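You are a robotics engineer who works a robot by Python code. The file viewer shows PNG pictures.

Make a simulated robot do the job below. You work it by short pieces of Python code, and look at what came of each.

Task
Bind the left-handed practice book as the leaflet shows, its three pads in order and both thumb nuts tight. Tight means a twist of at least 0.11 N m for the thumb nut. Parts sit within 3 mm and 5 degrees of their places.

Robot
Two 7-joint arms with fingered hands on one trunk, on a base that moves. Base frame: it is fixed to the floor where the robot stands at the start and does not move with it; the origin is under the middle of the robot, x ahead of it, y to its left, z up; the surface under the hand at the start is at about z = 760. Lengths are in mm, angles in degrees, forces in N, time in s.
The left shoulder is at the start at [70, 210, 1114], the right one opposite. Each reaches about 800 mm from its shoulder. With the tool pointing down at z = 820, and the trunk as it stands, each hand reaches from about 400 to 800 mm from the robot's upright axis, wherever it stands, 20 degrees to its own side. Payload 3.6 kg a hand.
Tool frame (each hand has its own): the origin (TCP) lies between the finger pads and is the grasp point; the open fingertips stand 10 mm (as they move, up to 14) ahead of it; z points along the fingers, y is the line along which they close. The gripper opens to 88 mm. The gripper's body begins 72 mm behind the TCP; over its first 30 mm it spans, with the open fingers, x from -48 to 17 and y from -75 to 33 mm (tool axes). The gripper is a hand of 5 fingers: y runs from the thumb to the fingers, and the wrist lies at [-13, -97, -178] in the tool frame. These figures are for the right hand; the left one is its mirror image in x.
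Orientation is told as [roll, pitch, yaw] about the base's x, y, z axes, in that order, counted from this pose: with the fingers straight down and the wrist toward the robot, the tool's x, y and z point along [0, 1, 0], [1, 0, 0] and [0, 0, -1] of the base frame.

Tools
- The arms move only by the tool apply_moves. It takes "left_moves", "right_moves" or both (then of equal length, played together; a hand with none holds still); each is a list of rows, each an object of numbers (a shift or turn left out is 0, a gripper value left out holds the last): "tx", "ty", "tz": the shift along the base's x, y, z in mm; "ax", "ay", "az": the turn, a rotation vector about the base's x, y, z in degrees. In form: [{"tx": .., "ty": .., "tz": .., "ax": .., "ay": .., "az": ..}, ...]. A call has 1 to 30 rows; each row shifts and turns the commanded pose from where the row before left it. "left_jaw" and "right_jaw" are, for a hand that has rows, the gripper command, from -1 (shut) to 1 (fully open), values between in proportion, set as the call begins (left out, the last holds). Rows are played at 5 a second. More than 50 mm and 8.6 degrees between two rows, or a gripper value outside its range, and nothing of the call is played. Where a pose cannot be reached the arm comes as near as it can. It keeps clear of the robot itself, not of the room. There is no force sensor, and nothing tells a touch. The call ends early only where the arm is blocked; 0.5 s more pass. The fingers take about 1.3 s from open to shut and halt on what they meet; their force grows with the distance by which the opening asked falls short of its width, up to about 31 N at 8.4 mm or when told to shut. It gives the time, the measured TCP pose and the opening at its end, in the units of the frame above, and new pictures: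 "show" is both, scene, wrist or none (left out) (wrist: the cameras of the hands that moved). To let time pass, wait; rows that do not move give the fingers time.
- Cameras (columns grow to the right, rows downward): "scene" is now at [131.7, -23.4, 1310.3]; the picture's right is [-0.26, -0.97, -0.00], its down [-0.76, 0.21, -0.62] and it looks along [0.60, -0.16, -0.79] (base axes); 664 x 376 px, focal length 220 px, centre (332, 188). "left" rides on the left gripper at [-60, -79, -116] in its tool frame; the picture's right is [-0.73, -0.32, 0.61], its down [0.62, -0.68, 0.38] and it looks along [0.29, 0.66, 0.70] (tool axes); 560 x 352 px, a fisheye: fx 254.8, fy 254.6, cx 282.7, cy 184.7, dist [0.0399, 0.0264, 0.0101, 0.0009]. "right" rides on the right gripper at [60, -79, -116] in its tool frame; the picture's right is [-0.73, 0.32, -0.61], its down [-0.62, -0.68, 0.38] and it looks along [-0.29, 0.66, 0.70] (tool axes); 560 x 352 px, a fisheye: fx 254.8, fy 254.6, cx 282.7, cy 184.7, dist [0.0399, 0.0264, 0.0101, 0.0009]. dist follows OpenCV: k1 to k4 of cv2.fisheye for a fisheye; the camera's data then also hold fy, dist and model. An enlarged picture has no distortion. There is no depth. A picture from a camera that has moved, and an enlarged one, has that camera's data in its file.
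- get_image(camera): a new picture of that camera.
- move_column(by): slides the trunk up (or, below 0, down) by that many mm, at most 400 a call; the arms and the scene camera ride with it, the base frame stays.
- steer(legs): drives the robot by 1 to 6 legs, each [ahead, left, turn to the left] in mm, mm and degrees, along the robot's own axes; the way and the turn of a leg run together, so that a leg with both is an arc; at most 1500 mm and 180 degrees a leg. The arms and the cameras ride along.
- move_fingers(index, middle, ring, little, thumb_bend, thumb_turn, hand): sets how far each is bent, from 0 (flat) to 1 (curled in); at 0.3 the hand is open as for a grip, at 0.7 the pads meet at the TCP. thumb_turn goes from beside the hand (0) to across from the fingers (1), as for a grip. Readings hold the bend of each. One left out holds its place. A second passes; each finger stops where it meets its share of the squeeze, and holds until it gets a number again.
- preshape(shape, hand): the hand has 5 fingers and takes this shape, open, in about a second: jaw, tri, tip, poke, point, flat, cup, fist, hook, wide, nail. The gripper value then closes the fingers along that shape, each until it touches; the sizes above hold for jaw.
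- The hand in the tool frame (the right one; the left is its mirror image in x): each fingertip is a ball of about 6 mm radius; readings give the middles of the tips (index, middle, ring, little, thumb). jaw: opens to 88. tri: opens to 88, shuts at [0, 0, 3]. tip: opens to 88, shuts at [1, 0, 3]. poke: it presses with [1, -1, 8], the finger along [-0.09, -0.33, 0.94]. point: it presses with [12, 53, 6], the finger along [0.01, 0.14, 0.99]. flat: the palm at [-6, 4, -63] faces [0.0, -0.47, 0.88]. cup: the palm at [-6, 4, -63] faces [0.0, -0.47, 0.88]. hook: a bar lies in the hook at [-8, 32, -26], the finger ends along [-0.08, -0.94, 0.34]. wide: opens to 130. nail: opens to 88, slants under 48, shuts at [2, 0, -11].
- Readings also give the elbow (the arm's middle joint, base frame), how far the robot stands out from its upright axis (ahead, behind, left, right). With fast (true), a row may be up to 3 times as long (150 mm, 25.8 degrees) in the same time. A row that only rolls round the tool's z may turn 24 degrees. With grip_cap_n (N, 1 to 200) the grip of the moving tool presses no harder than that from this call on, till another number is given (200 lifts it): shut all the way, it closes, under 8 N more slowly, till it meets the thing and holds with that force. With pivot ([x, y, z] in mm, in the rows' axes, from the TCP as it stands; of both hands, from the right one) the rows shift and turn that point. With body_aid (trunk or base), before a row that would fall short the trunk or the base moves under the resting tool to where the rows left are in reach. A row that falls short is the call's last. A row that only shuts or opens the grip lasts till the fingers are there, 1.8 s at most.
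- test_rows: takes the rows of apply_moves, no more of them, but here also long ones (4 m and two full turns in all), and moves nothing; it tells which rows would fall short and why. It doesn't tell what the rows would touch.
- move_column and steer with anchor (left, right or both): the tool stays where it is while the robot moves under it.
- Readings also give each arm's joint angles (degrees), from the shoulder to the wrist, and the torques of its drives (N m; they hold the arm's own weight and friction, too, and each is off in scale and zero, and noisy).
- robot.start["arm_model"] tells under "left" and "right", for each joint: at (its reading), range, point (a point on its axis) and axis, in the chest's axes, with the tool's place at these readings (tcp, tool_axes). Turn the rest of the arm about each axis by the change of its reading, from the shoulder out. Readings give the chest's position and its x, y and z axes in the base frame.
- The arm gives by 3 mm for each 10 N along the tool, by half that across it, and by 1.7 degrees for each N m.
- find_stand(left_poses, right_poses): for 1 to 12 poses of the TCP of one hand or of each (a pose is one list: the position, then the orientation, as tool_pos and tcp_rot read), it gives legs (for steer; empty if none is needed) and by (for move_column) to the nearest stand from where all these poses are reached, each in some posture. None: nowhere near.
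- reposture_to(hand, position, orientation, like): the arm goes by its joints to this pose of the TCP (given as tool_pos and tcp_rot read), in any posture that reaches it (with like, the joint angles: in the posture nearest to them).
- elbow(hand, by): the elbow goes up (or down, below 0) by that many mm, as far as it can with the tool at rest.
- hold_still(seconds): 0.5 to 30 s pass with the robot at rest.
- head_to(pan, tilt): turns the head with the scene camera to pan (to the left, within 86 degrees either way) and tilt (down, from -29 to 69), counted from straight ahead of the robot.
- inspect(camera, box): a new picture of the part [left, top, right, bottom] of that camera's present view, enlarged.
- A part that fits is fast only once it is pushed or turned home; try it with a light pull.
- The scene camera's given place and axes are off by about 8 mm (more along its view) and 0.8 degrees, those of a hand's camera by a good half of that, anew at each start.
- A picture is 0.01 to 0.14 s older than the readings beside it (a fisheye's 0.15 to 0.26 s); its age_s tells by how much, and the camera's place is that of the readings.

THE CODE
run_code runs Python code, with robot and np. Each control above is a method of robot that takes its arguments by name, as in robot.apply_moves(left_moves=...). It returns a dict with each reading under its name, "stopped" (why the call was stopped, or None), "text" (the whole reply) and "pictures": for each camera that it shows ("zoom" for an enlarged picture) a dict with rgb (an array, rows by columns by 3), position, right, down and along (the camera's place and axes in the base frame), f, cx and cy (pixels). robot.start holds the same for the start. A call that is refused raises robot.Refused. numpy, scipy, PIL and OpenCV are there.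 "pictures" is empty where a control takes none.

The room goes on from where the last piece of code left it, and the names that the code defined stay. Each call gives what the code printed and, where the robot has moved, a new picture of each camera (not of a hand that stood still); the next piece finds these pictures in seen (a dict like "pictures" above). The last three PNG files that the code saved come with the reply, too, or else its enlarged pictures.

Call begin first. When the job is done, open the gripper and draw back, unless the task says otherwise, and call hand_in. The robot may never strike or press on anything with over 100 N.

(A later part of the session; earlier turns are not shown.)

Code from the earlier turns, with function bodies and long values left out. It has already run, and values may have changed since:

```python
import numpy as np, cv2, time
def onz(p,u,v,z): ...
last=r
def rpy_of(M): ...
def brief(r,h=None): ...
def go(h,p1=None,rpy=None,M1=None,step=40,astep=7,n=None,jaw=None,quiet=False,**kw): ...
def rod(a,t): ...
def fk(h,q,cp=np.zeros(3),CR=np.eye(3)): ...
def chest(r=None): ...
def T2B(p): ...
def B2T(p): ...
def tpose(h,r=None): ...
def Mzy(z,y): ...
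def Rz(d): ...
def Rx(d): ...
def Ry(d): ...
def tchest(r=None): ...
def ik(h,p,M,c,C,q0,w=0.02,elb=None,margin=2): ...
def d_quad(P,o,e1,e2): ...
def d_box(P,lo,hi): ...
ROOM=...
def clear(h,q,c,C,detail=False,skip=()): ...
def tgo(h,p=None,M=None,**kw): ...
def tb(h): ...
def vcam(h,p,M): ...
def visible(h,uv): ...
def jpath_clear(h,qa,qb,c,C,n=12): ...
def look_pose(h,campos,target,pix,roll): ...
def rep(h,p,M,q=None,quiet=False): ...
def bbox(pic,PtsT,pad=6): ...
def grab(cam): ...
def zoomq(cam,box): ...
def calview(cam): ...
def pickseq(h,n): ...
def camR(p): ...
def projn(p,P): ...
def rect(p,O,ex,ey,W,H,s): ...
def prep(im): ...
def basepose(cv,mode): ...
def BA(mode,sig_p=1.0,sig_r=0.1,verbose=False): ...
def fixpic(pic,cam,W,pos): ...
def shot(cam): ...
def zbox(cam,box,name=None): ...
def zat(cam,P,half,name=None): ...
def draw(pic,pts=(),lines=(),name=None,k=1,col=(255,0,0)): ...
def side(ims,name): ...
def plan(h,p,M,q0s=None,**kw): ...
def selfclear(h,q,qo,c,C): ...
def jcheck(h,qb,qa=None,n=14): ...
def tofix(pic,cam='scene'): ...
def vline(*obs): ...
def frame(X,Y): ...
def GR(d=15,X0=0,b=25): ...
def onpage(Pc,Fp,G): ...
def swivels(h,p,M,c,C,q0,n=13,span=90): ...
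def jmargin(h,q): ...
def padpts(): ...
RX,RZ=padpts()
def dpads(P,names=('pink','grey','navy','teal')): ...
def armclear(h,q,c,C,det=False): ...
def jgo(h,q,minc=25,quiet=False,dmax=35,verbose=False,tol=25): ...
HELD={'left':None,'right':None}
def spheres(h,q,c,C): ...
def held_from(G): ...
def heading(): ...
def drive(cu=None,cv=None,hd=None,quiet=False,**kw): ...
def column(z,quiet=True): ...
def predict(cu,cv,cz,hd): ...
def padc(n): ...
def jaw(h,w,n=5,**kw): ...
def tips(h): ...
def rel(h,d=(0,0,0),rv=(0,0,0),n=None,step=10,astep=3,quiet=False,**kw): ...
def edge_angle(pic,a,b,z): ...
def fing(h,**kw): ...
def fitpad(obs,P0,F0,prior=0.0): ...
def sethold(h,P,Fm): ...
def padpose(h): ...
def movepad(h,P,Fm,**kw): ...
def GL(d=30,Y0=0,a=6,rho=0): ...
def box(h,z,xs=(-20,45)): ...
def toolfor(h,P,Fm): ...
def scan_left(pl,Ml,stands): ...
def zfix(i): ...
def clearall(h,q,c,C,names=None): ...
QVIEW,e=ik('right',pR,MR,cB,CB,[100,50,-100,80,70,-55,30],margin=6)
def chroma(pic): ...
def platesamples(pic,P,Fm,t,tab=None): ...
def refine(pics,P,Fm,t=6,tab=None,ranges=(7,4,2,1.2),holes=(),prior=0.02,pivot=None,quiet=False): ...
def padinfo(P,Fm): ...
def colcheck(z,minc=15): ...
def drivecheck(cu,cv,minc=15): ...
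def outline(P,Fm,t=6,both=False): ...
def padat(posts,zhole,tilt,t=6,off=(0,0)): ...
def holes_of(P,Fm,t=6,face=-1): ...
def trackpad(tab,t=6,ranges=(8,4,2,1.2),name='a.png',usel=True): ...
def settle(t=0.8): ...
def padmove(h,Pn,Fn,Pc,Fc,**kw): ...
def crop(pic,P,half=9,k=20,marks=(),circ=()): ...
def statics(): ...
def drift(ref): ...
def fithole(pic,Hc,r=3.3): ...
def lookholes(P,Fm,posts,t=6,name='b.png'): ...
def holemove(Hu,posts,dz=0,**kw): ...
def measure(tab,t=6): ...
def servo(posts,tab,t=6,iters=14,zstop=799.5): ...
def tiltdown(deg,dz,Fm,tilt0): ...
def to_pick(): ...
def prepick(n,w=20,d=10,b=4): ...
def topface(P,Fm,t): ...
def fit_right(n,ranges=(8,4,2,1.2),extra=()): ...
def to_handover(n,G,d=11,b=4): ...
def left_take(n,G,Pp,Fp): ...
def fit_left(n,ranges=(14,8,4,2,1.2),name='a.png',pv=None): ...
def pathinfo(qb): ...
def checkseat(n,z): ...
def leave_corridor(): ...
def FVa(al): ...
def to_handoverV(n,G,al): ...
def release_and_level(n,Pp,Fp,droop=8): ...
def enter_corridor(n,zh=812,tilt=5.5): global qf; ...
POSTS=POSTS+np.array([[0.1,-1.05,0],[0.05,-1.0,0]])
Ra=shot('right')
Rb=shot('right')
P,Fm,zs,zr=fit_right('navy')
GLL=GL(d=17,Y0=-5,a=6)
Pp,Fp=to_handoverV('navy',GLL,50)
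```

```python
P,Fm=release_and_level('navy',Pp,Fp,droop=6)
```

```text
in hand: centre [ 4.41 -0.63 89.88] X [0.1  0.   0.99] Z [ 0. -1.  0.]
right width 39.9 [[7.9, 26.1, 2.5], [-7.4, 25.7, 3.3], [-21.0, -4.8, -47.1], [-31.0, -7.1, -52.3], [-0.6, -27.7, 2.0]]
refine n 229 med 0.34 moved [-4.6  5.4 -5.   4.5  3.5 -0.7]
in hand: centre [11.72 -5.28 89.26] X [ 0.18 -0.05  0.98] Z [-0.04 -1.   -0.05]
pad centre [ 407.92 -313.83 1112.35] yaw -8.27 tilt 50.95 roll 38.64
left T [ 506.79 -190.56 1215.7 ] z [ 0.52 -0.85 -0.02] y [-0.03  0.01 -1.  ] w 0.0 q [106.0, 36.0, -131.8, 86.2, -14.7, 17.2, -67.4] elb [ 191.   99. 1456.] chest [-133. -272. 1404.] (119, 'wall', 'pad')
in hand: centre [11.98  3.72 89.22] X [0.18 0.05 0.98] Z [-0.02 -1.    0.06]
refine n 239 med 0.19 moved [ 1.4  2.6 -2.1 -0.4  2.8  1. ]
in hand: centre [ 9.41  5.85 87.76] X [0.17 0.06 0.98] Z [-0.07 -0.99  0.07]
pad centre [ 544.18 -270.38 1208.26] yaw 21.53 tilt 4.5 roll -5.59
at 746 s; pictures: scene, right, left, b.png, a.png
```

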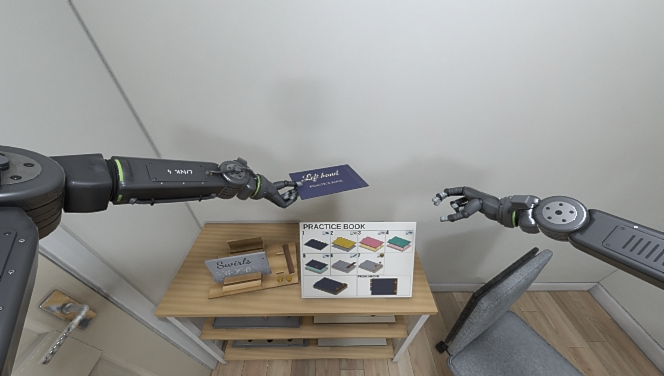

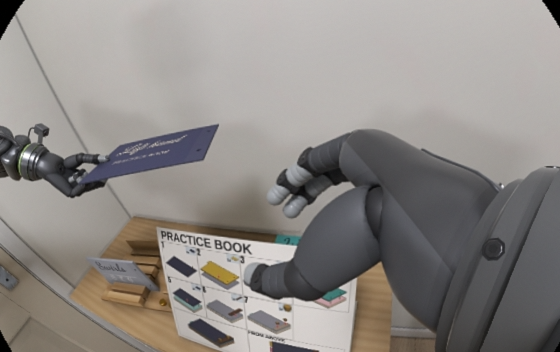

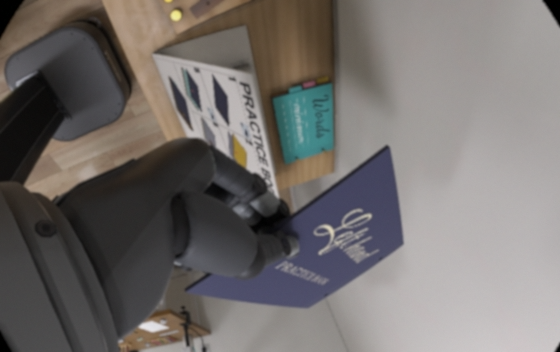

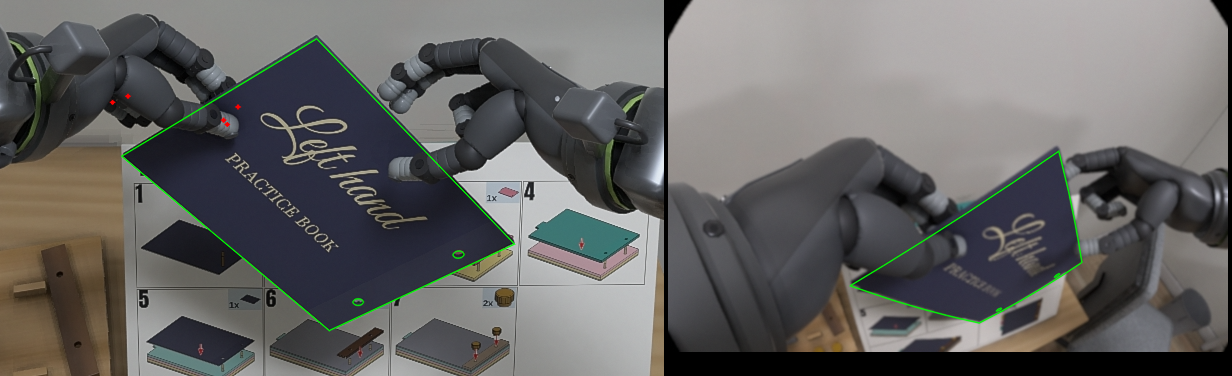

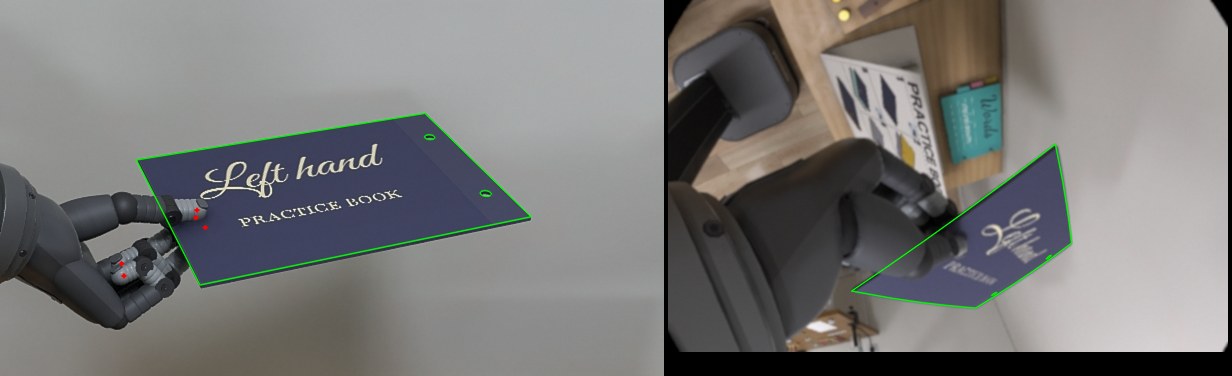

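```python
PN=('grey',)
enter_corridor('navy',zh=812,tilt=7.5)
P,Fm,zr,zr2=trackpad(None,2.5); REF=statics(); Hu=lookholes(P,Fm,POSTS,2.5)
```

```text
[  94.   37. -123.   84.  -87.   11.   -1.] 0.01 {'leaf': (33, 'fore'), 'pads': (79, 'fore'), 'wall': (19, 'pad'), 'lwall': (271, 'elbow')}
right width 57.6 [[8.2, 35.2, 3.8], [-7.3, 35.7, 3.1], [-21.0, -4.8, -47.1], [-31.0, -7.1, -52.3], [-1.1, -36.5, 2.4]]
refine n 227 med 0.17 moved [ 0.2 -0.5 -3.5  3.5 -3.6 -0.5]
in hand: centre [ 9.55  9.29 88.45] X [0.17 0.12 0.98] Z [ 0.01 -0.99  0.12]
pad centre [ 663.36 -366.02 1141.59] yaw 1.69 tilt 11.0 roll 3.18
left T [ 652.3  -286.68 1143.7 ] z [ 0.18 -0.98 -0.01] y [ 0.02  0.01 -1.  ] w 0.0 q [88.2, 39.4, -114.3, 83.2, -78.9, 12.2, -12.2] elb [ 511.  135. 1368.] chest [  36.  -20. 1388.] (30, 'wall', 'pad')
to 1150 {('left', 'leaf'): (43, 'wrist'), ('left', 'wall'): (30, 'pad')}
to 42 -48 {('left', 'leaf'): (36, 'fore'), ('left', 'wall'): (25, 'pad')}
to 1112 {('left', 'leaf'): (37, 'fore'), ('left', 'wall'): (25, 'pad'), ('right', 'leaf'): (59, 'fing')}
to 44 -72 {('left', 'leaf'): (38, 'fore'), ('left', 'wall'): (22, 'pad'), ('right', 'leaf'): (61, 'fing')}
left T [ 660.28 -336.75  868.5 ] z [ 0.19 -0.98 -0.01] y [ 0.02  0.01 -1.  ] w 0.0 q [87.5, 39.4, -113.5, 82.9, -79.1, 12.5, -12.7] elb [ 517.   83. 1090.] chest [  43.  -71. 1114.] (23, 'wall', 'pad')
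refine n 234 med 0.18 moved [ 0.4 -1.8 -1.  -0.4  0.9  0.8]
in hand: centre [ 9.47 10.27 90.34] X [0.16 0.11 0.98] Z [-0.01 -0.99  0.12]
pad centre [ 668.24 -427.11  857.17] yaw 1.91 tilt 7.25 roll -0.7
holes [[ 631.29 -519.56  844.8 ]
 [ 711.24 -516.76  843.82]]
left T [ 666.57 -334.18  837.4 ] z [ 0.17 -0.99 -0.01] y [ 0.03  0.02 -1.  ] w 0.0 q [79.7, 38.9, -106.9, 77.9, -74.5, 13.9, -24.5] elb [ 516.   83. 1060.] chest [  43.  -71. 1114.] (18, 'wall', 'pad')
{'leaf': (56, 'fore'), 'pads': (63, 'fore'), 'wall': (18, 'pad'), 'lwall': (236, 'elbow')}
refine n 237 med 0.11 moved [-0.4 -0.5 -0.6  0.3 -0.7  0.3]
in hand: centre [10.01 10.88 90.77] X [0.15 0.12 0.98] Z [ 0.   -0.99  0.12]
pad centre [ 671.87 -425.28  824.94] yaw 1.04 tilt 7.84 roll 0.86
holes [[ 633.55 -516.88  810.55]
 [ 713.53 -515.59  811.75]]
holes under [[633.55, -516.98, 810.55], [713.83, -515.89, 811.75]] minus posts [[0.5, 20.47, 7.55], [0.93, 20.36, 8.75]]
at 778 s; pictures: scene, right, left, a.png, b.png
```

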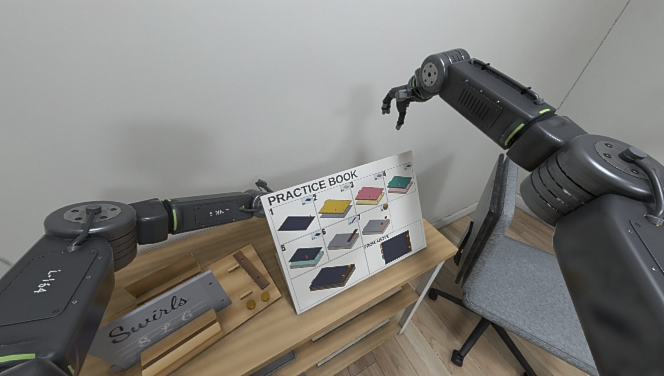

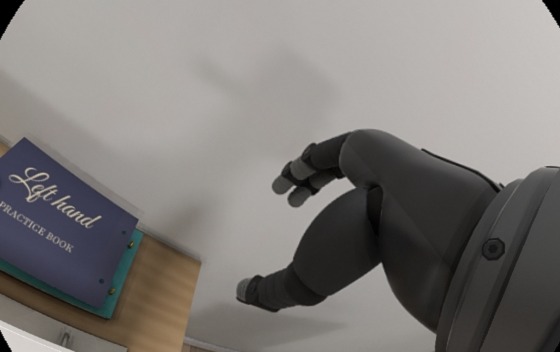

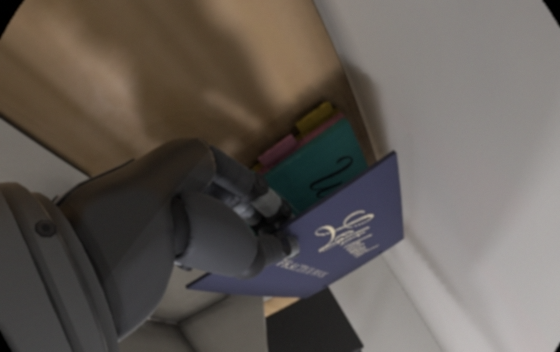

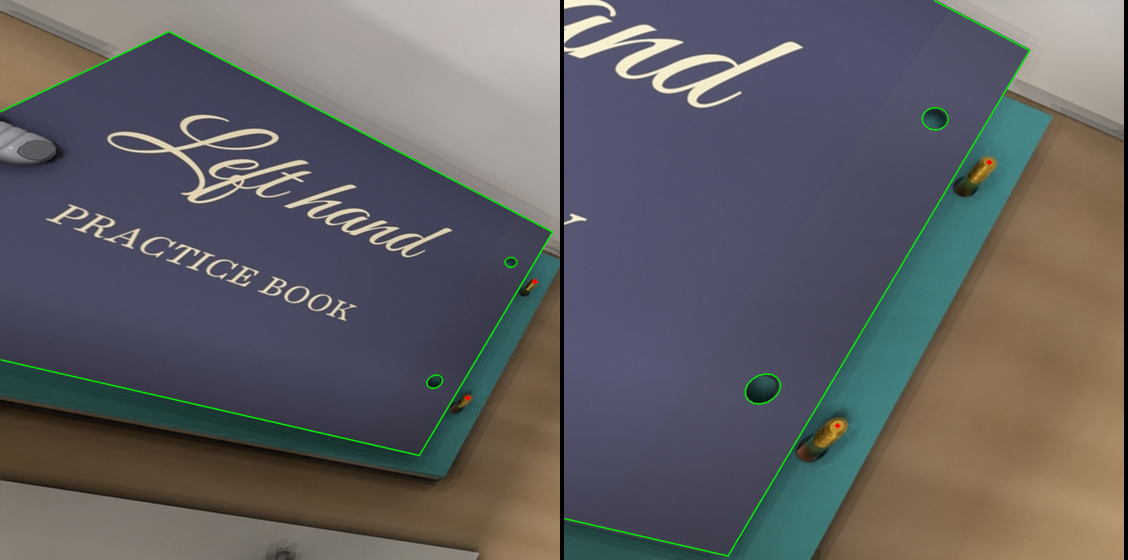

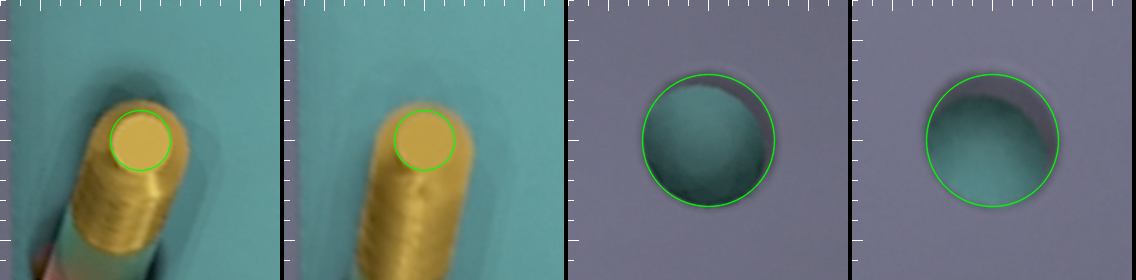

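```python
POSTS=POSTS+np.array([[-0.1,-0.05,0],[-0.05,-0.1,0]])
P,Fm,Hu=servo(POSTS,None,t=2.5,iters=16)
```

```text
0 err [[0.6, 20.5, 7.5], [1.0, 20.5, 8.7]] tilt 7.8 tcp [ 666.4 -334.3  837.3]
1 err [[-0.7, 0.5, 4.5], [-0.2, -0.1, 4.7]] tilt 7.8 tcp [ 666.8 -354.7  832.3]
2 err [[-2.1, 0.3, 2.1], [-1.6, -0.4, 2.6]] tilt 7.8 tcp [ 664.9 -354.   830.3]
3 err [[-0.1, -0.3, 1.7], [0.4, -0.4, 1.9]] tilt 8.0 tcp [ 665.4 -354.4  830.2]
4 err [[-0.5, -0.0, 0.6], [-0.1, -0.1, 0.8]] tilt 7.8 tcp [ 665.6 -355.6  830. ]
5 err [[-1.0, 1.0, -1.3], [-0.6, 1.0, -1.2]] tilt 7.8 tcp [ 666.2 -354.   827.4]
6 err [[0.1, 1.0, -1.5], [0.4, 1.0, -1.5]] tilt 7.8 tcp [ 666.2 -354.6  826.3]
7 err [[0.6, -0.3, -2.5], [1.0, -0.4, -2.2]] tilt 7.8 tcp [ 667.7 -354.9  826.4]
8 err [[0.6, -0.6, -0.9], [1.0, -0.3, -2.0]] tilt 7.5 tcp [ 667.7 -354.9  826.4]
9 err [[-1.0, -0.8, -0.3], [-0.6, -0.5, -1.5]] tilt 7.4 tcp [ 666.4 -355.1  827.2]
10 err [[-0.5, 0.4, -0.3], [-0.2, 0.6, -1.4]] tilt 7.5 tcp [ 666.2 -353.8  826.9]
11 err [[-0.6, -0.4, -3.4], [-0.3, 0.1, -3.3]] tilt 7.5 tcp [ 664.9 -355.4  824.6]
12 err [[-0.2, 0.1, -5.1], [0.3, 0.4, -5.3]] tilt 7.5 tcp [ 664.5 -353.9  823.2]
entered
at 799 s; pictures: scene, left, a.png
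```

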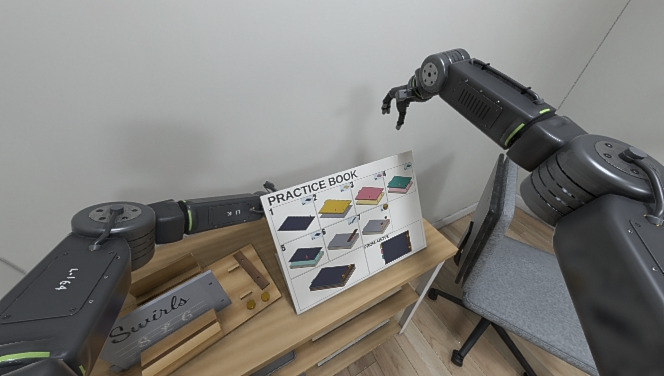

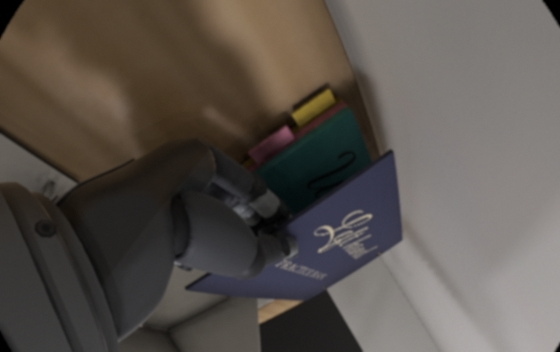

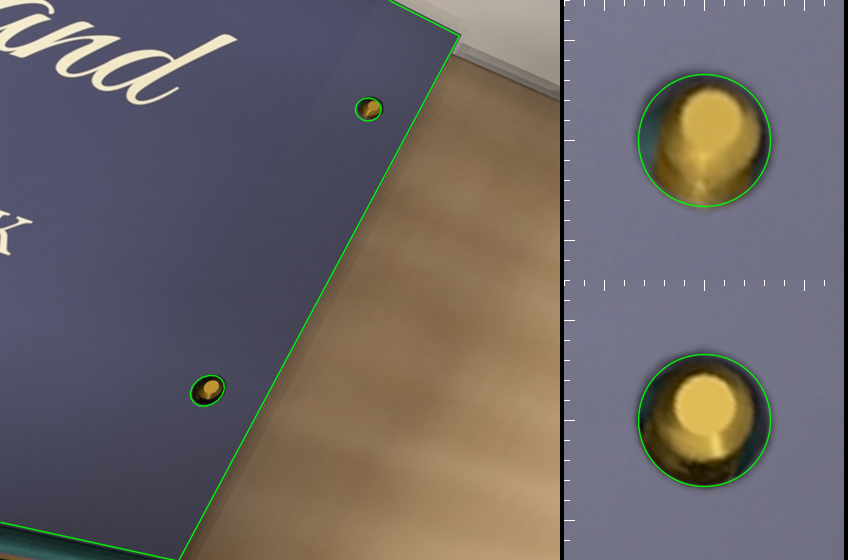

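```python
tiltdown(2.0,0,Fm,7.5)
P,Fm,zr,zr2=trackpad(None,2.5,name='b.png')
if holes_of(P,Fm,2.5)[:,2].max()<796:
    fing('left',thumb_bend=0.55); settle()
    R=shot('right'); L=shot('left'); zr=zat('right',[672,-440,790],140); side([zr,L],'a.png')
```

```text
left T [ 666.11 -355.89  822.5 ] z [ 0.17 -0.98 -0.05] y [ 0.03  0.05 -1.  ] w 0.0 q [79.6, 33.7, -108.7, 73.0, -75.8, 14.2, -21.4] elb [ 512.   54. 1055.] chest [  42.  -72. 1115.] (20, 'wall', 'pad')
{'leaf': (43, 'fore'), 'pads': (60, 'fore'), 'wall': (20, 'pad'), 'lwall': (256, 'upper')}
refine n 242 med 0.19 moved [-1.2  0.6  1.3 -0.9  0.3  0.5]
in hand: centre [11.    9.08 90.41] X [0.15 0.1  0.98] Z [-0.02 -0.99  0.1 ]
pad centre [ 671.19 -446.17  808.77] yaw 1.51 tilt 8.38 roll -0.46
holes [[ 633.59 -538.08  794.45]
 [ 713.56 -535.87  793.81]]
left [0.71, 0.7, 1.0, 1.0, 0.54, 1.0] [[-7.8, 3.9, 3.7], [6.9, 4.3, 3.9], [21.4, -4.4, -55.7], [29.9, -3.7, -59.4], [3.5, -25.8, 3.4]] 16.3
at 803 s; pictures: scene, left, b.png, a.png
```

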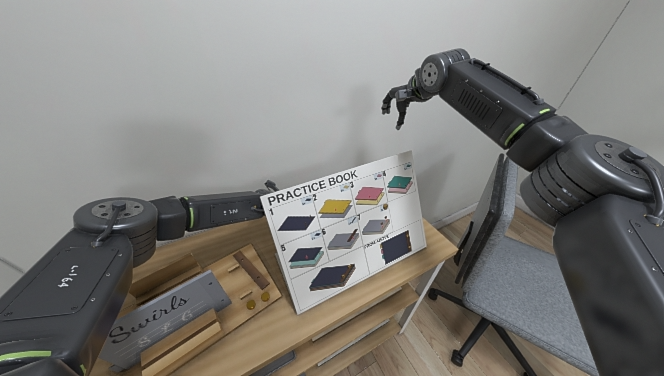

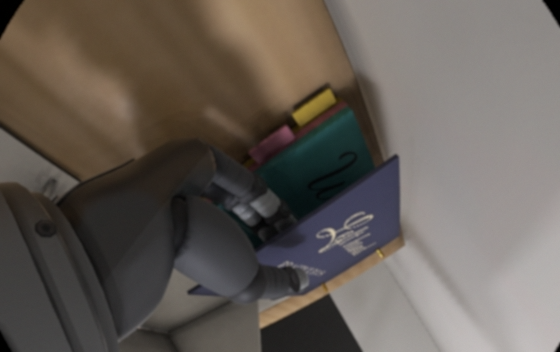

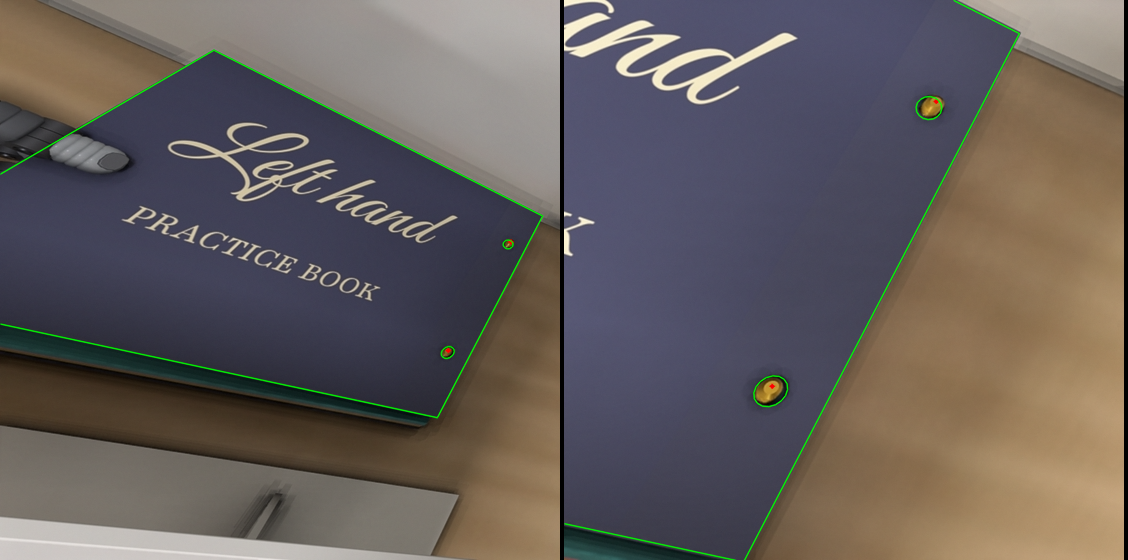

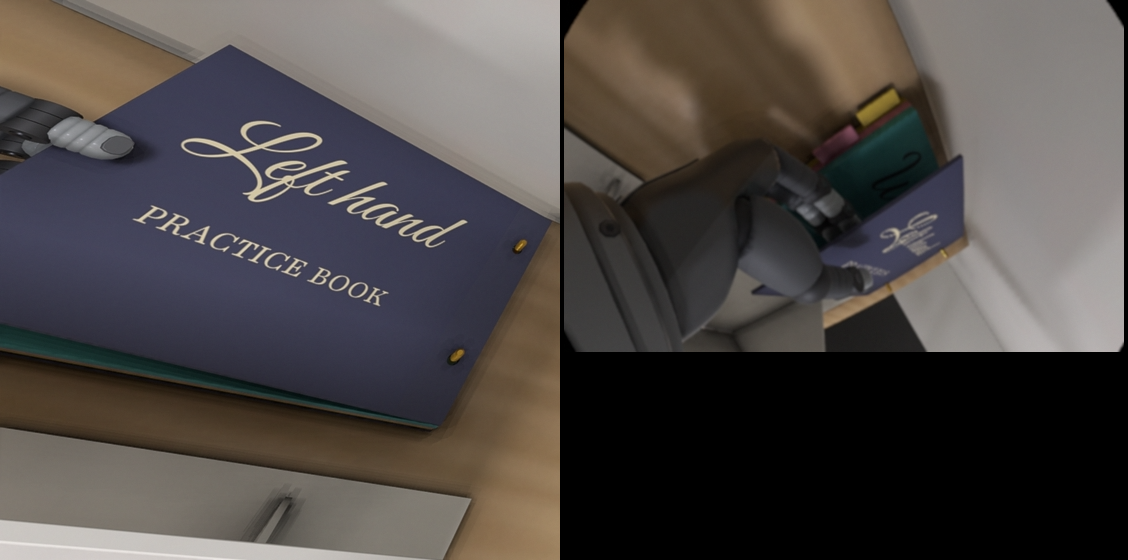

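```python
HELD['left']=None
rel('left',[0,42,2],n=3)
settle(1.0)
print(tpose('left')[0].round(1))
checkseat('navy',783)
```

```text
left T [ 664.09 -313.12  822.9 ] z [ 0.17 -0.98 -0.04] y [ 0.03  0.05 -1.  ] w 14.2 q [80.4, 41.3, -109.7, 80.5, -77.3, 13.2, -21.7] elb [ 511.   97. 1061.] chest [  42.  -72. 1114.] (9, 'pads', 'fore')
[ 664.3 -312.7  823.1]
refine n 220 med 0.2 moved [-1.   0.8 -0.7  0.2 -1.3  0.1]
pad centre [ 670.56 -444.12  783.51] yaw 0.92 tilt 0.19 roll 1.35
[[ 632.09 -536.75  781.02]
 [ 712.05 -535.47  782.91]]
at 805 s; pictures: scene, left, a.png
```

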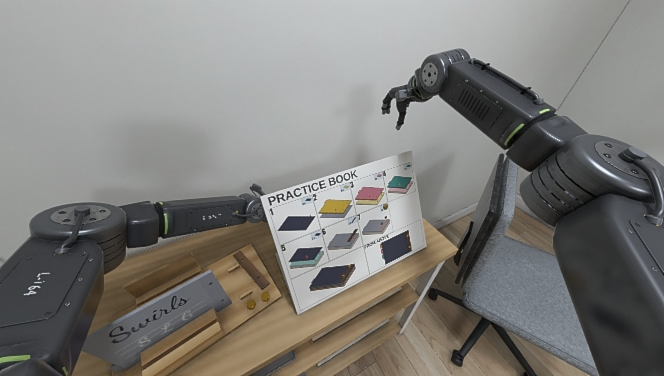

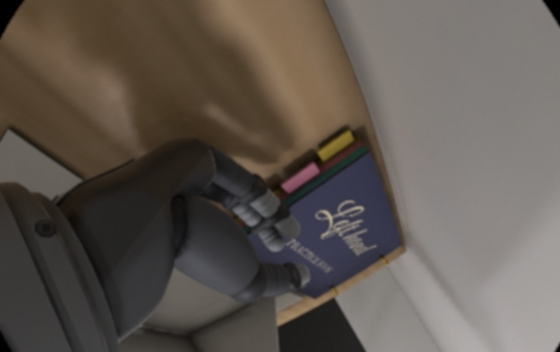

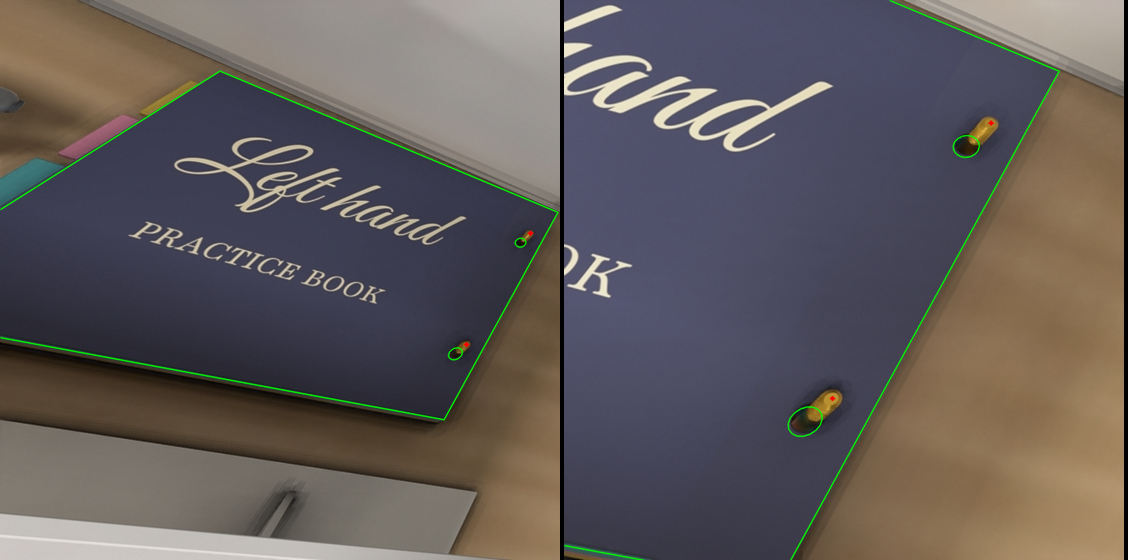

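```python
import inspect as _i
from PIL import Image
z1=robot.inspect(camera='scene',box=[290,210,430,310])['pictures']['zoom']['rgb']
z2=robot.inspect(camera='scene',box=[200,235,300,325])['pictures']['zoom']['rgb']
Image.fromarray(z1).save('a.png');Image.fromarray(z2).save('b.png')
z3=robot.inspect(camera='left',box=[240,110,440,330])['pictures']['zoom']['rgb']
Image.fromarray(z3).save('c.png')
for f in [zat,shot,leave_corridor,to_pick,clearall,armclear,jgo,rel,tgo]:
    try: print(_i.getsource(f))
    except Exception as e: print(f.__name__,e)
print(ROOM)
```

```text
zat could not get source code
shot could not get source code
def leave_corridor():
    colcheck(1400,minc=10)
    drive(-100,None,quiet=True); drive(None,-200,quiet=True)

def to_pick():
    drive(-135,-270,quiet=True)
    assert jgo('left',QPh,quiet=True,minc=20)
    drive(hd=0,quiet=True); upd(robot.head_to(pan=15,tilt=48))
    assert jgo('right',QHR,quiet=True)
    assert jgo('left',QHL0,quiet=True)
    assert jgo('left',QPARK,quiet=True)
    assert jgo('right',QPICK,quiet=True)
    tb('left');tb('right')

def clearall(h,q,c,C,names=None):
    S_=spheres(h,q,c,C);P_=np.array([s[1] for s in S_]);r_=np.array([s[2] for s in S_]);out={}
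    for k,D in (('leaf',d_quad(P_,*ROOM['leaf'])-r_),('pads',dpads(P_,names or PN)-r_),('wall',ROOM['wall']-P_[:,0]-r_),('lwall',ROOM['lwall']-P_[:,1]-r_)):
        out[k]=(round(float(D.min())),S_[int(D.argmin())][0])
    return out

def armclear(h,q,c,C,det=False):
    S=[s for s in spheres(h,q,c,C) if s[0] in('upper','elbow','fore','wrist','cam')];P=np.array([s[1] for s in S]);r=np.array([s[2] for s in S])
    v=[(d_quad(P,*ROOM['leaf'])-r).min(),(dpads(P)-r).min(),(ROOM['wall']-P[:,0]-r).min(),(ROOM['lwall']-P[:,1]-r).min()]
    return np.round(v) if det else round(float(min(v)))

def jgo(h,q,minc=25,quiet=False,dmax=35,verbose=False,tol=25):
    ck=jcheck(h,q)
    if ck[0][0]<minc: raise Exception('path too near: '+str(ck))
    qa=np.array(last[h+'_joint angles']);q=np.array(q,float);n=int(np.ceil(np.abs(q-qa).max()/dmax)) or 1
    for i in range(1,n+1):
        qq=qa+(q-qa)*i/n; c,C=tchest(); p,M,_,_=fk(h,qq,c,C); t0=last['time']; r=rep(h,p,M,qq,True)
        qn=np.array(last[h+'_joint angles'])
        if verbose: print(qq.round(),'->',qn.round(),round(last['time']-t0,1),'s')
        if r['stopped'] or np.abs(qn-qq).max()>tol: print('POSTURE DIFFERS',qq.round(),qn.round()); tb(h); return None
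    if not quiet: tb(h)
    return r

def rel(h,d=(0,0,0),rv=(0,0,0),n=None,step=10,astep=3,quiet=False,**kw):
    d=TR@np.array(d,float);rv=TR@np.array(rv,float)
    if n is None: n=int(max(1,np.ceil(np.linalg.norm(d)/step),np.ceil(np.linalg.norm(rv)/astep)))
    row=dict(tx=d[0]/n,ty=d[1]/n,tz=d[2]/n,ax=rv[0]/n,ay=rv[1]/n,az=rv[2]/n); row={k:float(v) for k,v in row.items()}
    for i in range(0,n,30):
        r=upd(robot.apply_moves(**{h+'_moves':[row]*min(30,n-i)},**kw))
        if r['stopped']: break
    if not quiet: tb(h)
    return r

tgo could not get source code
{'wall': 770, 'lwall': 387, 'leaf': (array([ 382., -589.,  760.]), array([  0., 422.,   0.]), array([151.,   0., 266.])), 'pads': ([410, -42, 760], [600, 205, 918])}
at 805 s; pictures: a.png, b.png, c.png
```

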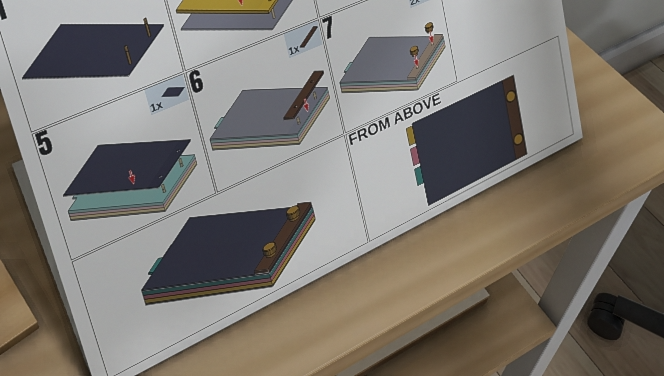

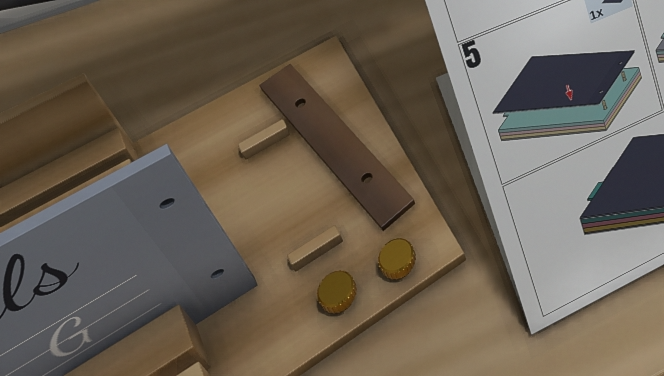

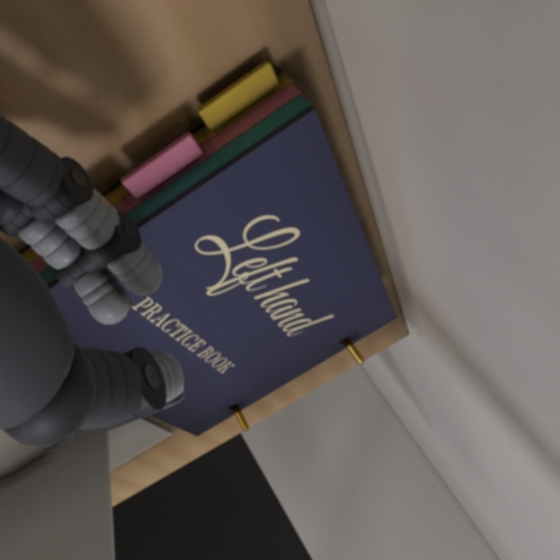

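```python
import time
leave_corridor()
for h in ('left','right'):
    print(h,[tuple(np.round(j['range'])) for j in robot.start['arm_model'][h]['joints']] if 'joints' in robot.start['arm_model'][h] else robot.start['arm_model'][h].keys())
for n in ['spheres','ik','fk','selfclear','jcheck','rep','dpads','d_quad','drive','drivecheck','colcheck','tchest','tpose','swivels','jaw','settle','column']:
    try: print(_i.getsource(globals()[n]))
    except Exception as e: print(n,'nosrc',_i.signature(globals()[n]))
c,C=tchest();print(c,heading())
```

```text
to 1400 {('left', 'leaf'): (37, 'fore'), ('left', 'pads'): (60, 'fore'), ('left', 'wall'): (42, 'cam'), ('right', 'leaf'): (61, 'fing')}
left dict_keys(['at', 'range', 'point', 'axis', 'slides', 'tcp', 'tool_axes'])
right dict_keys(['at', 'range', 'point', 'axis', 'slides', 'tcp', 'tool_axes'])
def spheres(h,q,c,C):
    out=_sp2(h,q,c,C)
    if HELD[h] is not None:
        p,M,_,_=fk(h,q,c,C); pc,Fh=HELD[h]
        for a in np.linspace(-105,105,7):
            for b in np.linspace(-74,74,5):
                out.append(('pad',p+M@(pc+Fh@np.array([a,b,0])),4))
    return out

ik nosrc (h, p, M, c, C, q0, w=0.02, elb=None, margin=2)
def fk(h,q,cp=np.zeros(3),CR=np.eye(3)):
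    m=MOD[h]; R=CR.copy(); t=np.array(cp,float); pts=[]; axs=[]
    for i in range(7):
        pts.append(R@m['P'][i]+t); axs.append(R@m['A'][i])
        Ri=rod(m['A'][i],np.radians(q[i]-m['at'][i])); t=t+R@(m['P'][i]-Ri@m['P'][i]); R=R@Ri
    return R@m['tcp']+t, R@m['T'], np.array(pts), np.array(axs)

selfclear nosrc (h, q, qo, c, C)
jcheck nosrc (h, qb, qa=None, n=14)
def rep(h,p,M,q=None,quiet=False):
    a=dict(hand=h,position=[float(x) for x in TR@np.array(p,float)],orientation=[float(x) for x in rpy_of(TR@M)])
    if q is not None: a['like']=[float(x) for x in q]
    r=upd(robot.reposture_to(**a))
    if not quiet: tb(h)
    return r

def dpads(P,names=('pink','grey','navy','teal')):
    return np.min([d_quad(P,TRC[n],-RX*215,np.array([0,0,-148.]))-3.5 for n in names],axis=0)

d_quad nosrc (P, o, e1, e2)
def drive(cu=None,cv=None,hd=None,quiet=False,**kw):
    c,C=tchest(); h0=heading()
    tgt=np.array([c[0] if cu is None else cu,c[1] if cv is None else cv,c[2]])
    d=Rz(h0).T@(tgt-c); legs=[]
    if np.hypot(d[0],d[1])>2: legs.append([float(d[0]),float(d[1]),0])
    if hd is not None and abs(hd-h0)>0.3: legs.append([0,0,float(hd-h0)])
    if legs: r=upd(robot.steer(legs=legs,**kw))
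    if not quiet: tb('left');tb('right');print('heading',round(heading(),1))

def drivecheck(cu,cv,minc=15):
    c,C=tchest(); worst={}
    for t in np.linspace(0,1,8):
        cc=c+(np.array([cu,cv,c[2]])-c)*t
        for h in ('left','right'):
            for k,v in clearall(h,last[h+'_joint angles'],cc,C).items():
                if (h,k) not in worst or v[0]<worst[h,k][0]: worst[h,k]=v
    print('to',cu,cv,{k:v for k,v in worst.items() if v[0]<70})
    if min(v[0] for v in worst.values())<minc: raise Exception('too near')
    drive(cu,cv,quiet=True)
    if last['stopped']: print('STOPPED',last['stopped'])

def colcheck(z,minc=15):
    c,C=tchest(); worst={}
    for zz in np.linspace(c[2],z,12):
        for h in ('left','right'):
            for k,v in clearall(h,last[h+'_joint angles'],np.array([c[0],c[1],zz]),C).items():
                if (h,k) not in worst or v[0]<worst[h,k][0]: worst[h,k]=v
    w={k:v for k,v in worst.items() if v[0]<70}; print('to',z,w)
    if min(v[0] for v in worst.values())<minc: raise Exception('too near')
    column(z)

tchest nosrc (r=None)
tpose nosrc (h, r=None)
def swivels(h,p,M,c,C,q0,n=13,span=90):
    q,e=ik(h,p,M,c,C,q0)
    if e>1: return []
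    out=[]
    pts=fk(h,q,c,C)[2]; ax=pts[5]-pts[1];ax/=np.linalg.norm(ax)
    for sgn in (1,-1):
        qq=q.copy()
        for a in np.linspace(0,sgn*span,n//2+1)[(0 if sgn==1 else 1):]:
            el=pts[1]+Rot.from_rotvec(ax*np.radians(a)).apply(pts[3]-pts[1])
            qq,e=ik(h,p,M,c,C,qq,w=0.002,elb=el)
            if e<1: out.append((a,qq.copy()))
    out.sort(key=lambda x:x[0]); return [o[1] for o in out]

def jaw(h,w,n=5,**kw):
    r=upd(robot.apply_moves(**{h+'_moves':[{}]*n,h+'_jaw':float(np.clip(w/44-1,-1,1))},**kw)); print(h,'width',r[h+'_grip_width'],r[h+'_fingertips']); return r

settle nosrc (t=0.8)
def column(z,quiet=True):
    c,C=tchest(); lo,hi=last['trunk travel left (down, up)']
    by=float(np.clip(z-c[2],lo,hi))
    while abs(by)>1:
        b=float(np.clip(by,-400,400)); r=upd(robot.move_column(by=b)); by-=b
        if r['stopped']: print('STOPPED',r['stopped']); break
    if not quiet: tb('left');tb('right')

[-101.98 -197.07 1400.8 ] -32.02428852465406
at 813 s; pictures: scene, right, left
```

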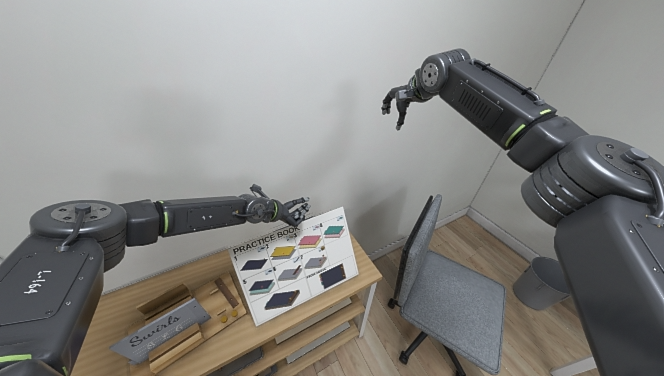

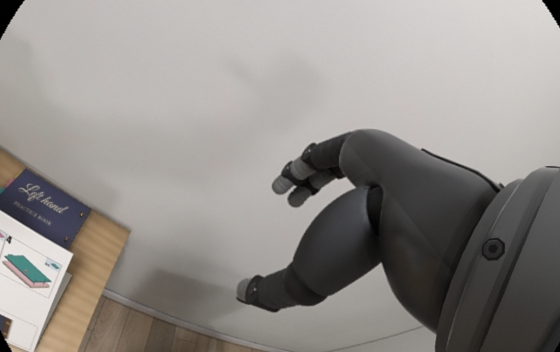

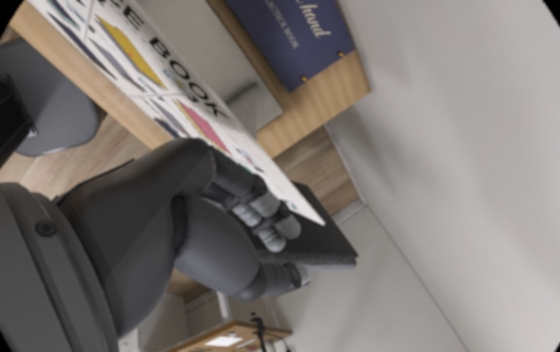

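```python
for h in ('left','right'):
    print(h,np.round(robot.start['arm_model'][h]['range']).tolist())
q=np.array(last['right_joint angles']);c,C=tchest()
p,M,pts,ax=fk('right',q,c,C)
print(np.round((pts-c)@C)); print(np.linalg.norm(pts[3]-pts[1]),np.linalg.norm(pts[5]-pts[3]))
print([(s[0],np.round(M.T@(s[1]-p)).tolist(),s[2]) for s in spheres('right',q,c,C) if s[0] not in('upper','elbow')])
print([(s[0],s[2]) for s in spheres('right',q,c,C) if s[0] in('upper','elbow')])
print(last['trunk travel left (down, up)'],{k:v for k,v in last.items() if 'out' in k})
print(last.keys())
for n in ['QPARK','QPh','QHL0','QVL','QHR','QVR','QPICK','QVIEW']: print(n,np.round(globals()[n]).tolist())
t0=time.time(); r_=ik('right',p+5,M,c,C,q); print(r_,time.time()-t0)
print(Mzy([0,0,-1],[1,0,0]))
```

```text
left [[-66.0, 170.0], [-23.0, 147.0], [-147.0, 147.0], [2.0, 144.0], [-164.0, 164.0], [-81.0, 81.0], [-172.0, 172.0]]
right [[-66.0, 170.0], [-23.0, 147.0], [-147.0, 147.0], [2.0, 144.0], [-164.0, 164.0], [-81.0, 81.0], [-172.0, 172.0]]
[[  68. -141.    0.]
 [  68. -209.    1.]
 [ 153. -240.   15.]
 [ 361. -286.   55.]
 [ 454. -269.   78.]
 [ 624. -179.  125.]
 [ 664. -164.   91.]]
308.09537908697735 292.6857024411891
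[('fore', [-12.0, -360.0, -180.0], 50), ('fore', [-12.0, -331.0, -179.0], 50), ('fore', [-12.0, -302.0, -179.0], 50), ('fore', [-12.0, -272.0, -179.0], 50), ('fore', [-12.0, -243.0, -179.0], 50), ('fore', [-12.0, -214.0, -179.0], 50), ('fore', [-12.0, -185.0, -178.0], 50), ('fore', [-12.0, -155.0, -178.0], 50), ('fore', [-12.0, -126.0, -178.0], 50), ('wrist', [-13.0, -97.0, -178.0], 48), ('wrist', [-13.0, -64.0, -134.0], 40), ('hand', [-15.0, -25.0, -85.0], 45), ('cam', [62.0, -85.0, -122.0], 28), ('fing', [0.0, 35.0, -2.0], 12), ('fing', [-30.0, 35.0, -8.0], 14), ('fing', [-0.0, -35.0, -2.0], 12), ('hand', [-15.0, 19.0, -45.0], 28), ('fing', [0.0, -34.0, -45.0], 16)]
[('upper', 60), ('upper', 60), ('upper', 60), ('upper', 60), ('upper', 60), ('upper', 60), ('elbow', 67)]
[-936.0, 4.0] {'stands out': [808.0, 267.0, 468.0, 354.0]}
dict_keys(['stopped', 'text', 'time', 'left_tool_pos', 'left_tcp_rot', 'left_grip_width', 'left_shape', 'left_bend', 'left_fingertips', 'left_joint angles', 'left_joint torques', 'left_elbow', 'right_tool_pos', 'right_tcp_rot', 'right_grip_width', 'right_shape', 'right_bend', 'right_fingertips', 'right_joint angles', 'right_joint torques', 'right_elbow', 'trunk travel left (down, up)', 'robot x, y, heading', 'stands out', 'chest position', 'chest axes', 'head pan, tilt', 'pictures'])
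QPARK [100.0, 30.0, -88.0, 103.0, -91.0, -58.0, -91.0]
QPh [106.0, 35.0, -132.0, 85.0, -13.0, 17.0, -69.0]
QHL0 [63.0, 52.0, -110.0, 71.0, -129.0, -58.0, -66.0]
QVL [80.0, 52.0, -94.0, 108.0, -122.0, 23.0, -88.0]
QHR [105.0, 27.0, -110.0, 106.0, 60.0, -62.0, 93.0]
QVR [72.0, 53.0, -88.0, 110.0, 50.0, -26.0, 91.0]
QPICK [78.0, -8.0, -108.0, 75.0, 42.0, -60.0, 96.0]
QVIEW [101.0, 19.0, -86.0, 45.0, 86.0, -52.0, 6.0]
(array([100.21,  18.4 , -82.66,  45.59,  82.32, -53.57,   6.51]), 0.0012014274431029004) 0.06318163871765137
[[-0.  1.  0.]
 [ 1.  0.  0.]
 [ 0.  0. -1.]]
at 813 s; pictures: none, as the robot has not moved
```

```python
pic=shot('scene')
for px,z in [((403,358),30),((392,303),30),((478,368),30),((410,318),460),((499,374),460),((503,281),460),((436,198),900),((402,280),900),((382,278),760)]:
    print(px,np.round(onz(pic,px,z)))
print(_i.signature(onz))
def Mdown(phi): return Mzy([0,0,-1],[np.cos(np.radians(phi)),np.sin(np.radians(phi)),0])
M_=fk('right',QVIEW)[1];A7=M_.T@fk('right',QVIEW)[3][6];print('axis7',A7)
A7=A7*np.sign(A7[2])
def leafd(P): return d_quad(P,*ROOM['leaf'])
SW=np.radians(np.arange(0,360,10))
def geo(h,c,hd,p,M):
    s=1 if h=='left' else -1
    C=Rz(hd);S=np.array(c)+C@np.array([68,209*s,0]);mx=np.array([-s,1,1])
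    W=p+M@(np.array([-13,-97,-178])*mx); a=M@(A7*mx)
    d=np.linalg.norm(W-S)
    if d>585: return None
    e=(W-S)/d;x=(308**2-293**2+d*d)/(2*d);r=np.sqrt(308**2-x*x)
    n1=np.cross(e,[0,0,1]);n1/=np.linalg.norm(n1);n2=np.cross(n1,e)
    E=S+e*x+r*(np.cos(SW)[:,None]*n2+np.sin(SW)[:,None]*n1)
    f=(W-E)/293; q6=np.degrees(np.arccos(f@a)); U=(E-S)@C/308; q2=np.degrees(np.arcsin(U[:,1]*s))
    ts=np.linspace(0,1,8);P=(E[:,None]+(W-E)[:,None]*ts[None,:,None]);rad=np.r_[67,[50]*6,48]
    cl=(leafd(P.reshape(-1,3)).reshape(-1,8)-rad).min(1); cl=np.minimum(cl,(770-P[:,:,0]-rad).min(1))
    cam=p+M@(np.array([62,-85,-122])*mx); cl=np.minimum(cl,min(770-cam[0]-28,leafd(cam[None])[0]-28))
    return (cl>15)&(q6<74)&(q2>-15)
def cumax(hd): return 328-(125*np.cos(np.radians(hd))+140*abs(np.sin(np.radians(hd)))+100)
res=[]
t0=time.time()
for h,hds,cvs,ph in (('left',(0,-20,-35,-50,-70,-90),range(-600,0,75),np.arange(-170,30,10)),('right',(0,20,35,50,70,90),range(-700,-200,75),np.arange(-30,170,10))):
  for hd in hds:
    best=[]
    for cv in cvs:
      for cz in (1150,1225,1300,1375):
        c=(cumax(hd)-10,cv,cz);rng=[]
        for P_ in POSTS:
            ok=[geo(h,c,hd,np.array([P_[0],P_[1],805]),Mdown(f)) for f in ph]
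            ok=np.array([o if o is not None else np.zeros(36,bool) for o in ok])
            b=(0,0,0,0)
            for j in range(36):
                run=0
                for i in range(len(ph)):
                    run=run+1 if ok[i,j] else 0
                    if run>b[0]: b=(run,int(ph[i-run+1]),int(ph[i]),j*10)
            rng.append(b)
        best.append((min(r[0] for r in rng),cv,cz,rng))
    best.sort(key=lambda x:-x[0]); print(h,hd,round(cumax(hd)),best[:2])
print(time.time()-t0)
```

```text
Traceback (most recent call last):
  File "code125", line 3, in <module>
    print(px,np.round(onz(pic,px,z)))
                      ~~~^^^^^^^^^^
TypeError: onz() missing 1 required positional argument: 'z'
at 813 s; pictures: none, as the robot has not moved
```

```python
for px,z in [((403,358),30),((392,303),30),((478,368),30),((410,318),460),((499,374),460),((503,281),460),((436,198),900),((402,280),900),((382,278),760)]:
    print(px,np.round(onz(pic,*px,z)))
def Mdown(phi): return Mzy([0,0,-1],[np.cos(np.radians(phi)),np.sin(np.radians(phi)),0])
M_=fk('right',QVIEW)[1];A7=M_.T@fk('right',QVIEW)[3][6];print('axis7',A7)
A7=A7*np.sign(A7[2])
def leafd(P): return d_quad(P,*ROOM['leaf'])
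SW=np.radians(np.arange(0,360,10))
def geo(h,c,hd,p,M):
    s=1 if h=='left' else -1
    C=Rz(hd);S=np.array(c)+C@np.array([68,209*s,0]);mx=np.array([-s,1,1])
    W=p+M@(np.array([-13,-97,-178])*mx); a=M@(A7*mx)
    d=np.linalg.norm(W-S)
    if d>585: return None
    e=(W-S)/d;x=(308**2-293**2+d*d)/(2*d);r=np.sqrt(308**2-x*x)
    n1=np.cross(e,[0,0,1]);n1/=np.linalg.norm(n1);n2=np.cross(n1,e)
    E=S+e*x+r*(np.cos(SW)[:,None]*n2+np.sin(SW)[:,None]*n1)
    f=(W-E)/293; q6=np.degrees(np.arccos(f@a)); U=(E-S)@C/308; q2=np.degrees(np.arcsin(U[:,1]*s))
    ts=np.linspace(0,1,8);P=(E[:,None]+(W-E)[:,None]*ts[None,:,None]);rad=np.r_[67,[50]*6,48]
    cl=(leafd(P.reshape(-1,3)).reshape(-1,8)-rad).min(1); cl=np.minimum(cl,(770-P[:,:,0]-rad).min(1))
    cam=p+M@(np.array([62,-85,-122])*mx); cl=np.minimum(cl,min(770-cam[0]-28,leafd(cam[None])[0]-28))
    return (cl>15)&(q6<74)&(q2>-15)
def cumax(hd): return 328-(125*np.cos(np.radians(hd))+140*abs(np.sin(np.radians(hd)))+100)
res=[]
t0=time.time()
for h,hds,cvs,ph in (('left',(0,-20,-35,-50,-70,-90),range(-600,0,75),np.arange(-170,30,10)),('right',(0,20,35,50,70,90),range(-700,-200,75),np.arange(-30,170,10))):
  for hd in hds:
    best=[]
    for cv in cvs:
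      for cz in (1150,1225,1300,1375):
        c=(cumax(hd)-10,cv,cz);rng=[]
        for P_ in POSTS:
            ok=[geo(h,c,hd,np.array([P_[0],P_[1],805]),Mdown(f)) for f in ph]
            ok=np.array([o if o is not None else np.zeros(36,bool) for o in ok])
            b=(0,0,0,0)
            for j in range(36):
                run=0
                for i in range(len(ph)):
                    run=run+1 if ok[i,j] else 0
                    if run>b[0]: b=(run,int(ph[i-run+1]),int(ph[i]),j*10)
            rng.append(b)
        best.append((min(r[0] for r in rng),cv,cz,rng))
    best.sort(key=lambda x:-x[0]); print(h,hd,round(cumax(hd)),best[:2])
print(time.time()-t0)
```

```text
(403, 358) [ 131. -804.   30.]
(392, 303) [ 405. -949.   30.]
(478, 368) [ -104. -1151.    30.]
(410, 318) [ 204. -796.  460.]
(499, 374) [-125. -970.  460.]
(503, 281) [  107. -1378.   460.]
(436, 198) [  478. -1084.   900.]
(402, 280) [ 235. -654.  900.]
(382, 278) [ 323. -663.  760.]
axis7 [0.  0.6 0.8]
left 0 103 [(3, -600, 1150, [(3, -120, -100, 0), (3, -70, -50, 0)]), (3, -600, 1225, [(3, -110, -90, 0), (3, -60, -40, 0)])]
left -20 63 [(5, -600, 1150, [(5, -130, -90, 0), (5, -70, -30, 0)]), (5, -600, 1225, [(6, -130, -80, 0), (5, -70, -30, 0)])]
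left -35 45 [(6, -600, 1150, [(6, -130, -80, 0), (6, -70, -20, 0)]), (6, -600, 1225, [(6, -130, -80, 0), (7, -70, -10, 0)])]
left -50 40 [(7, -600, 1225, [(7, -130, -70, 0), (10, -70, 20, 0)]), (7, -600, 1300, [(7, -130, -70, 0), (10, -70, 20, 0)])]
left -70 54 [(7, -600, 1150, [(7, -130, -70, 0), (10, -70, 20, 0)]), (7, -600, 1225, [(7, -130, -70, 0), (10, -70, 20, 0)])]
left -90 88 [(7, -600, 1150, [(7, -130, -70, 10), (10, -70, 20, 0)]), (7, -600, 1225, [(7, -130, -70, 0), (10, -70, 20, 0)])]
code126:18: RuntimeWarning: invalid value encountered in arccos
  f=(W-E)/293; q6=np.degrees(np.arccos(f@a)); U=(E-S)@C/308; q2=np.degrees(np.arcsin(U[:,1]*s))
right 0 103 [(6, -550, 1150, [(8, 50, 120, 50), (6, 20, 70, 50)]), (6, -475, 1150, [(8, 50, 120, 60), (6, 20, 70, 70)])]
right 20 63 [(7, -700, 1150, [(7, 50, 110, 30), (7, 10, 70, 80)]), (7, -625, 1150, [(9, 50, 130, 40), (7, 10, 70, 70)])]
right 35 45 [(8, -700, 1150, [(9, 50, 130, 30), (8, 0, 70, 100)]), (8, -625, 1150, [(9, 50, 130, 40), (8, 0, 70, 100)])]
right 50 40 [(9, -625, 1225, [(9, 50, 130, 40), (11, -30, 70, 10)]), (9, -625, 1300, [(9, 50, 130, 50), (9, -10, 70, 20)])]
right 70 54 [(9, -700, 1150, [(9, 50, 130, 30), (11, -30, 70, 0)]), (9, -700, 1225, [(9, 50, 130, 30), (11, -30, 70, 0)])]
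right 90 88 [(9, -700, 1150, [(9, 50, 130, 30), (11, -30, 70, 0)]), (9, -700, 1225, [(9, 50, 130, 30), (11, -30, 70, 0)])]
7.539492845535278
at 813 s; pictures: none, as the robot has not moved
```

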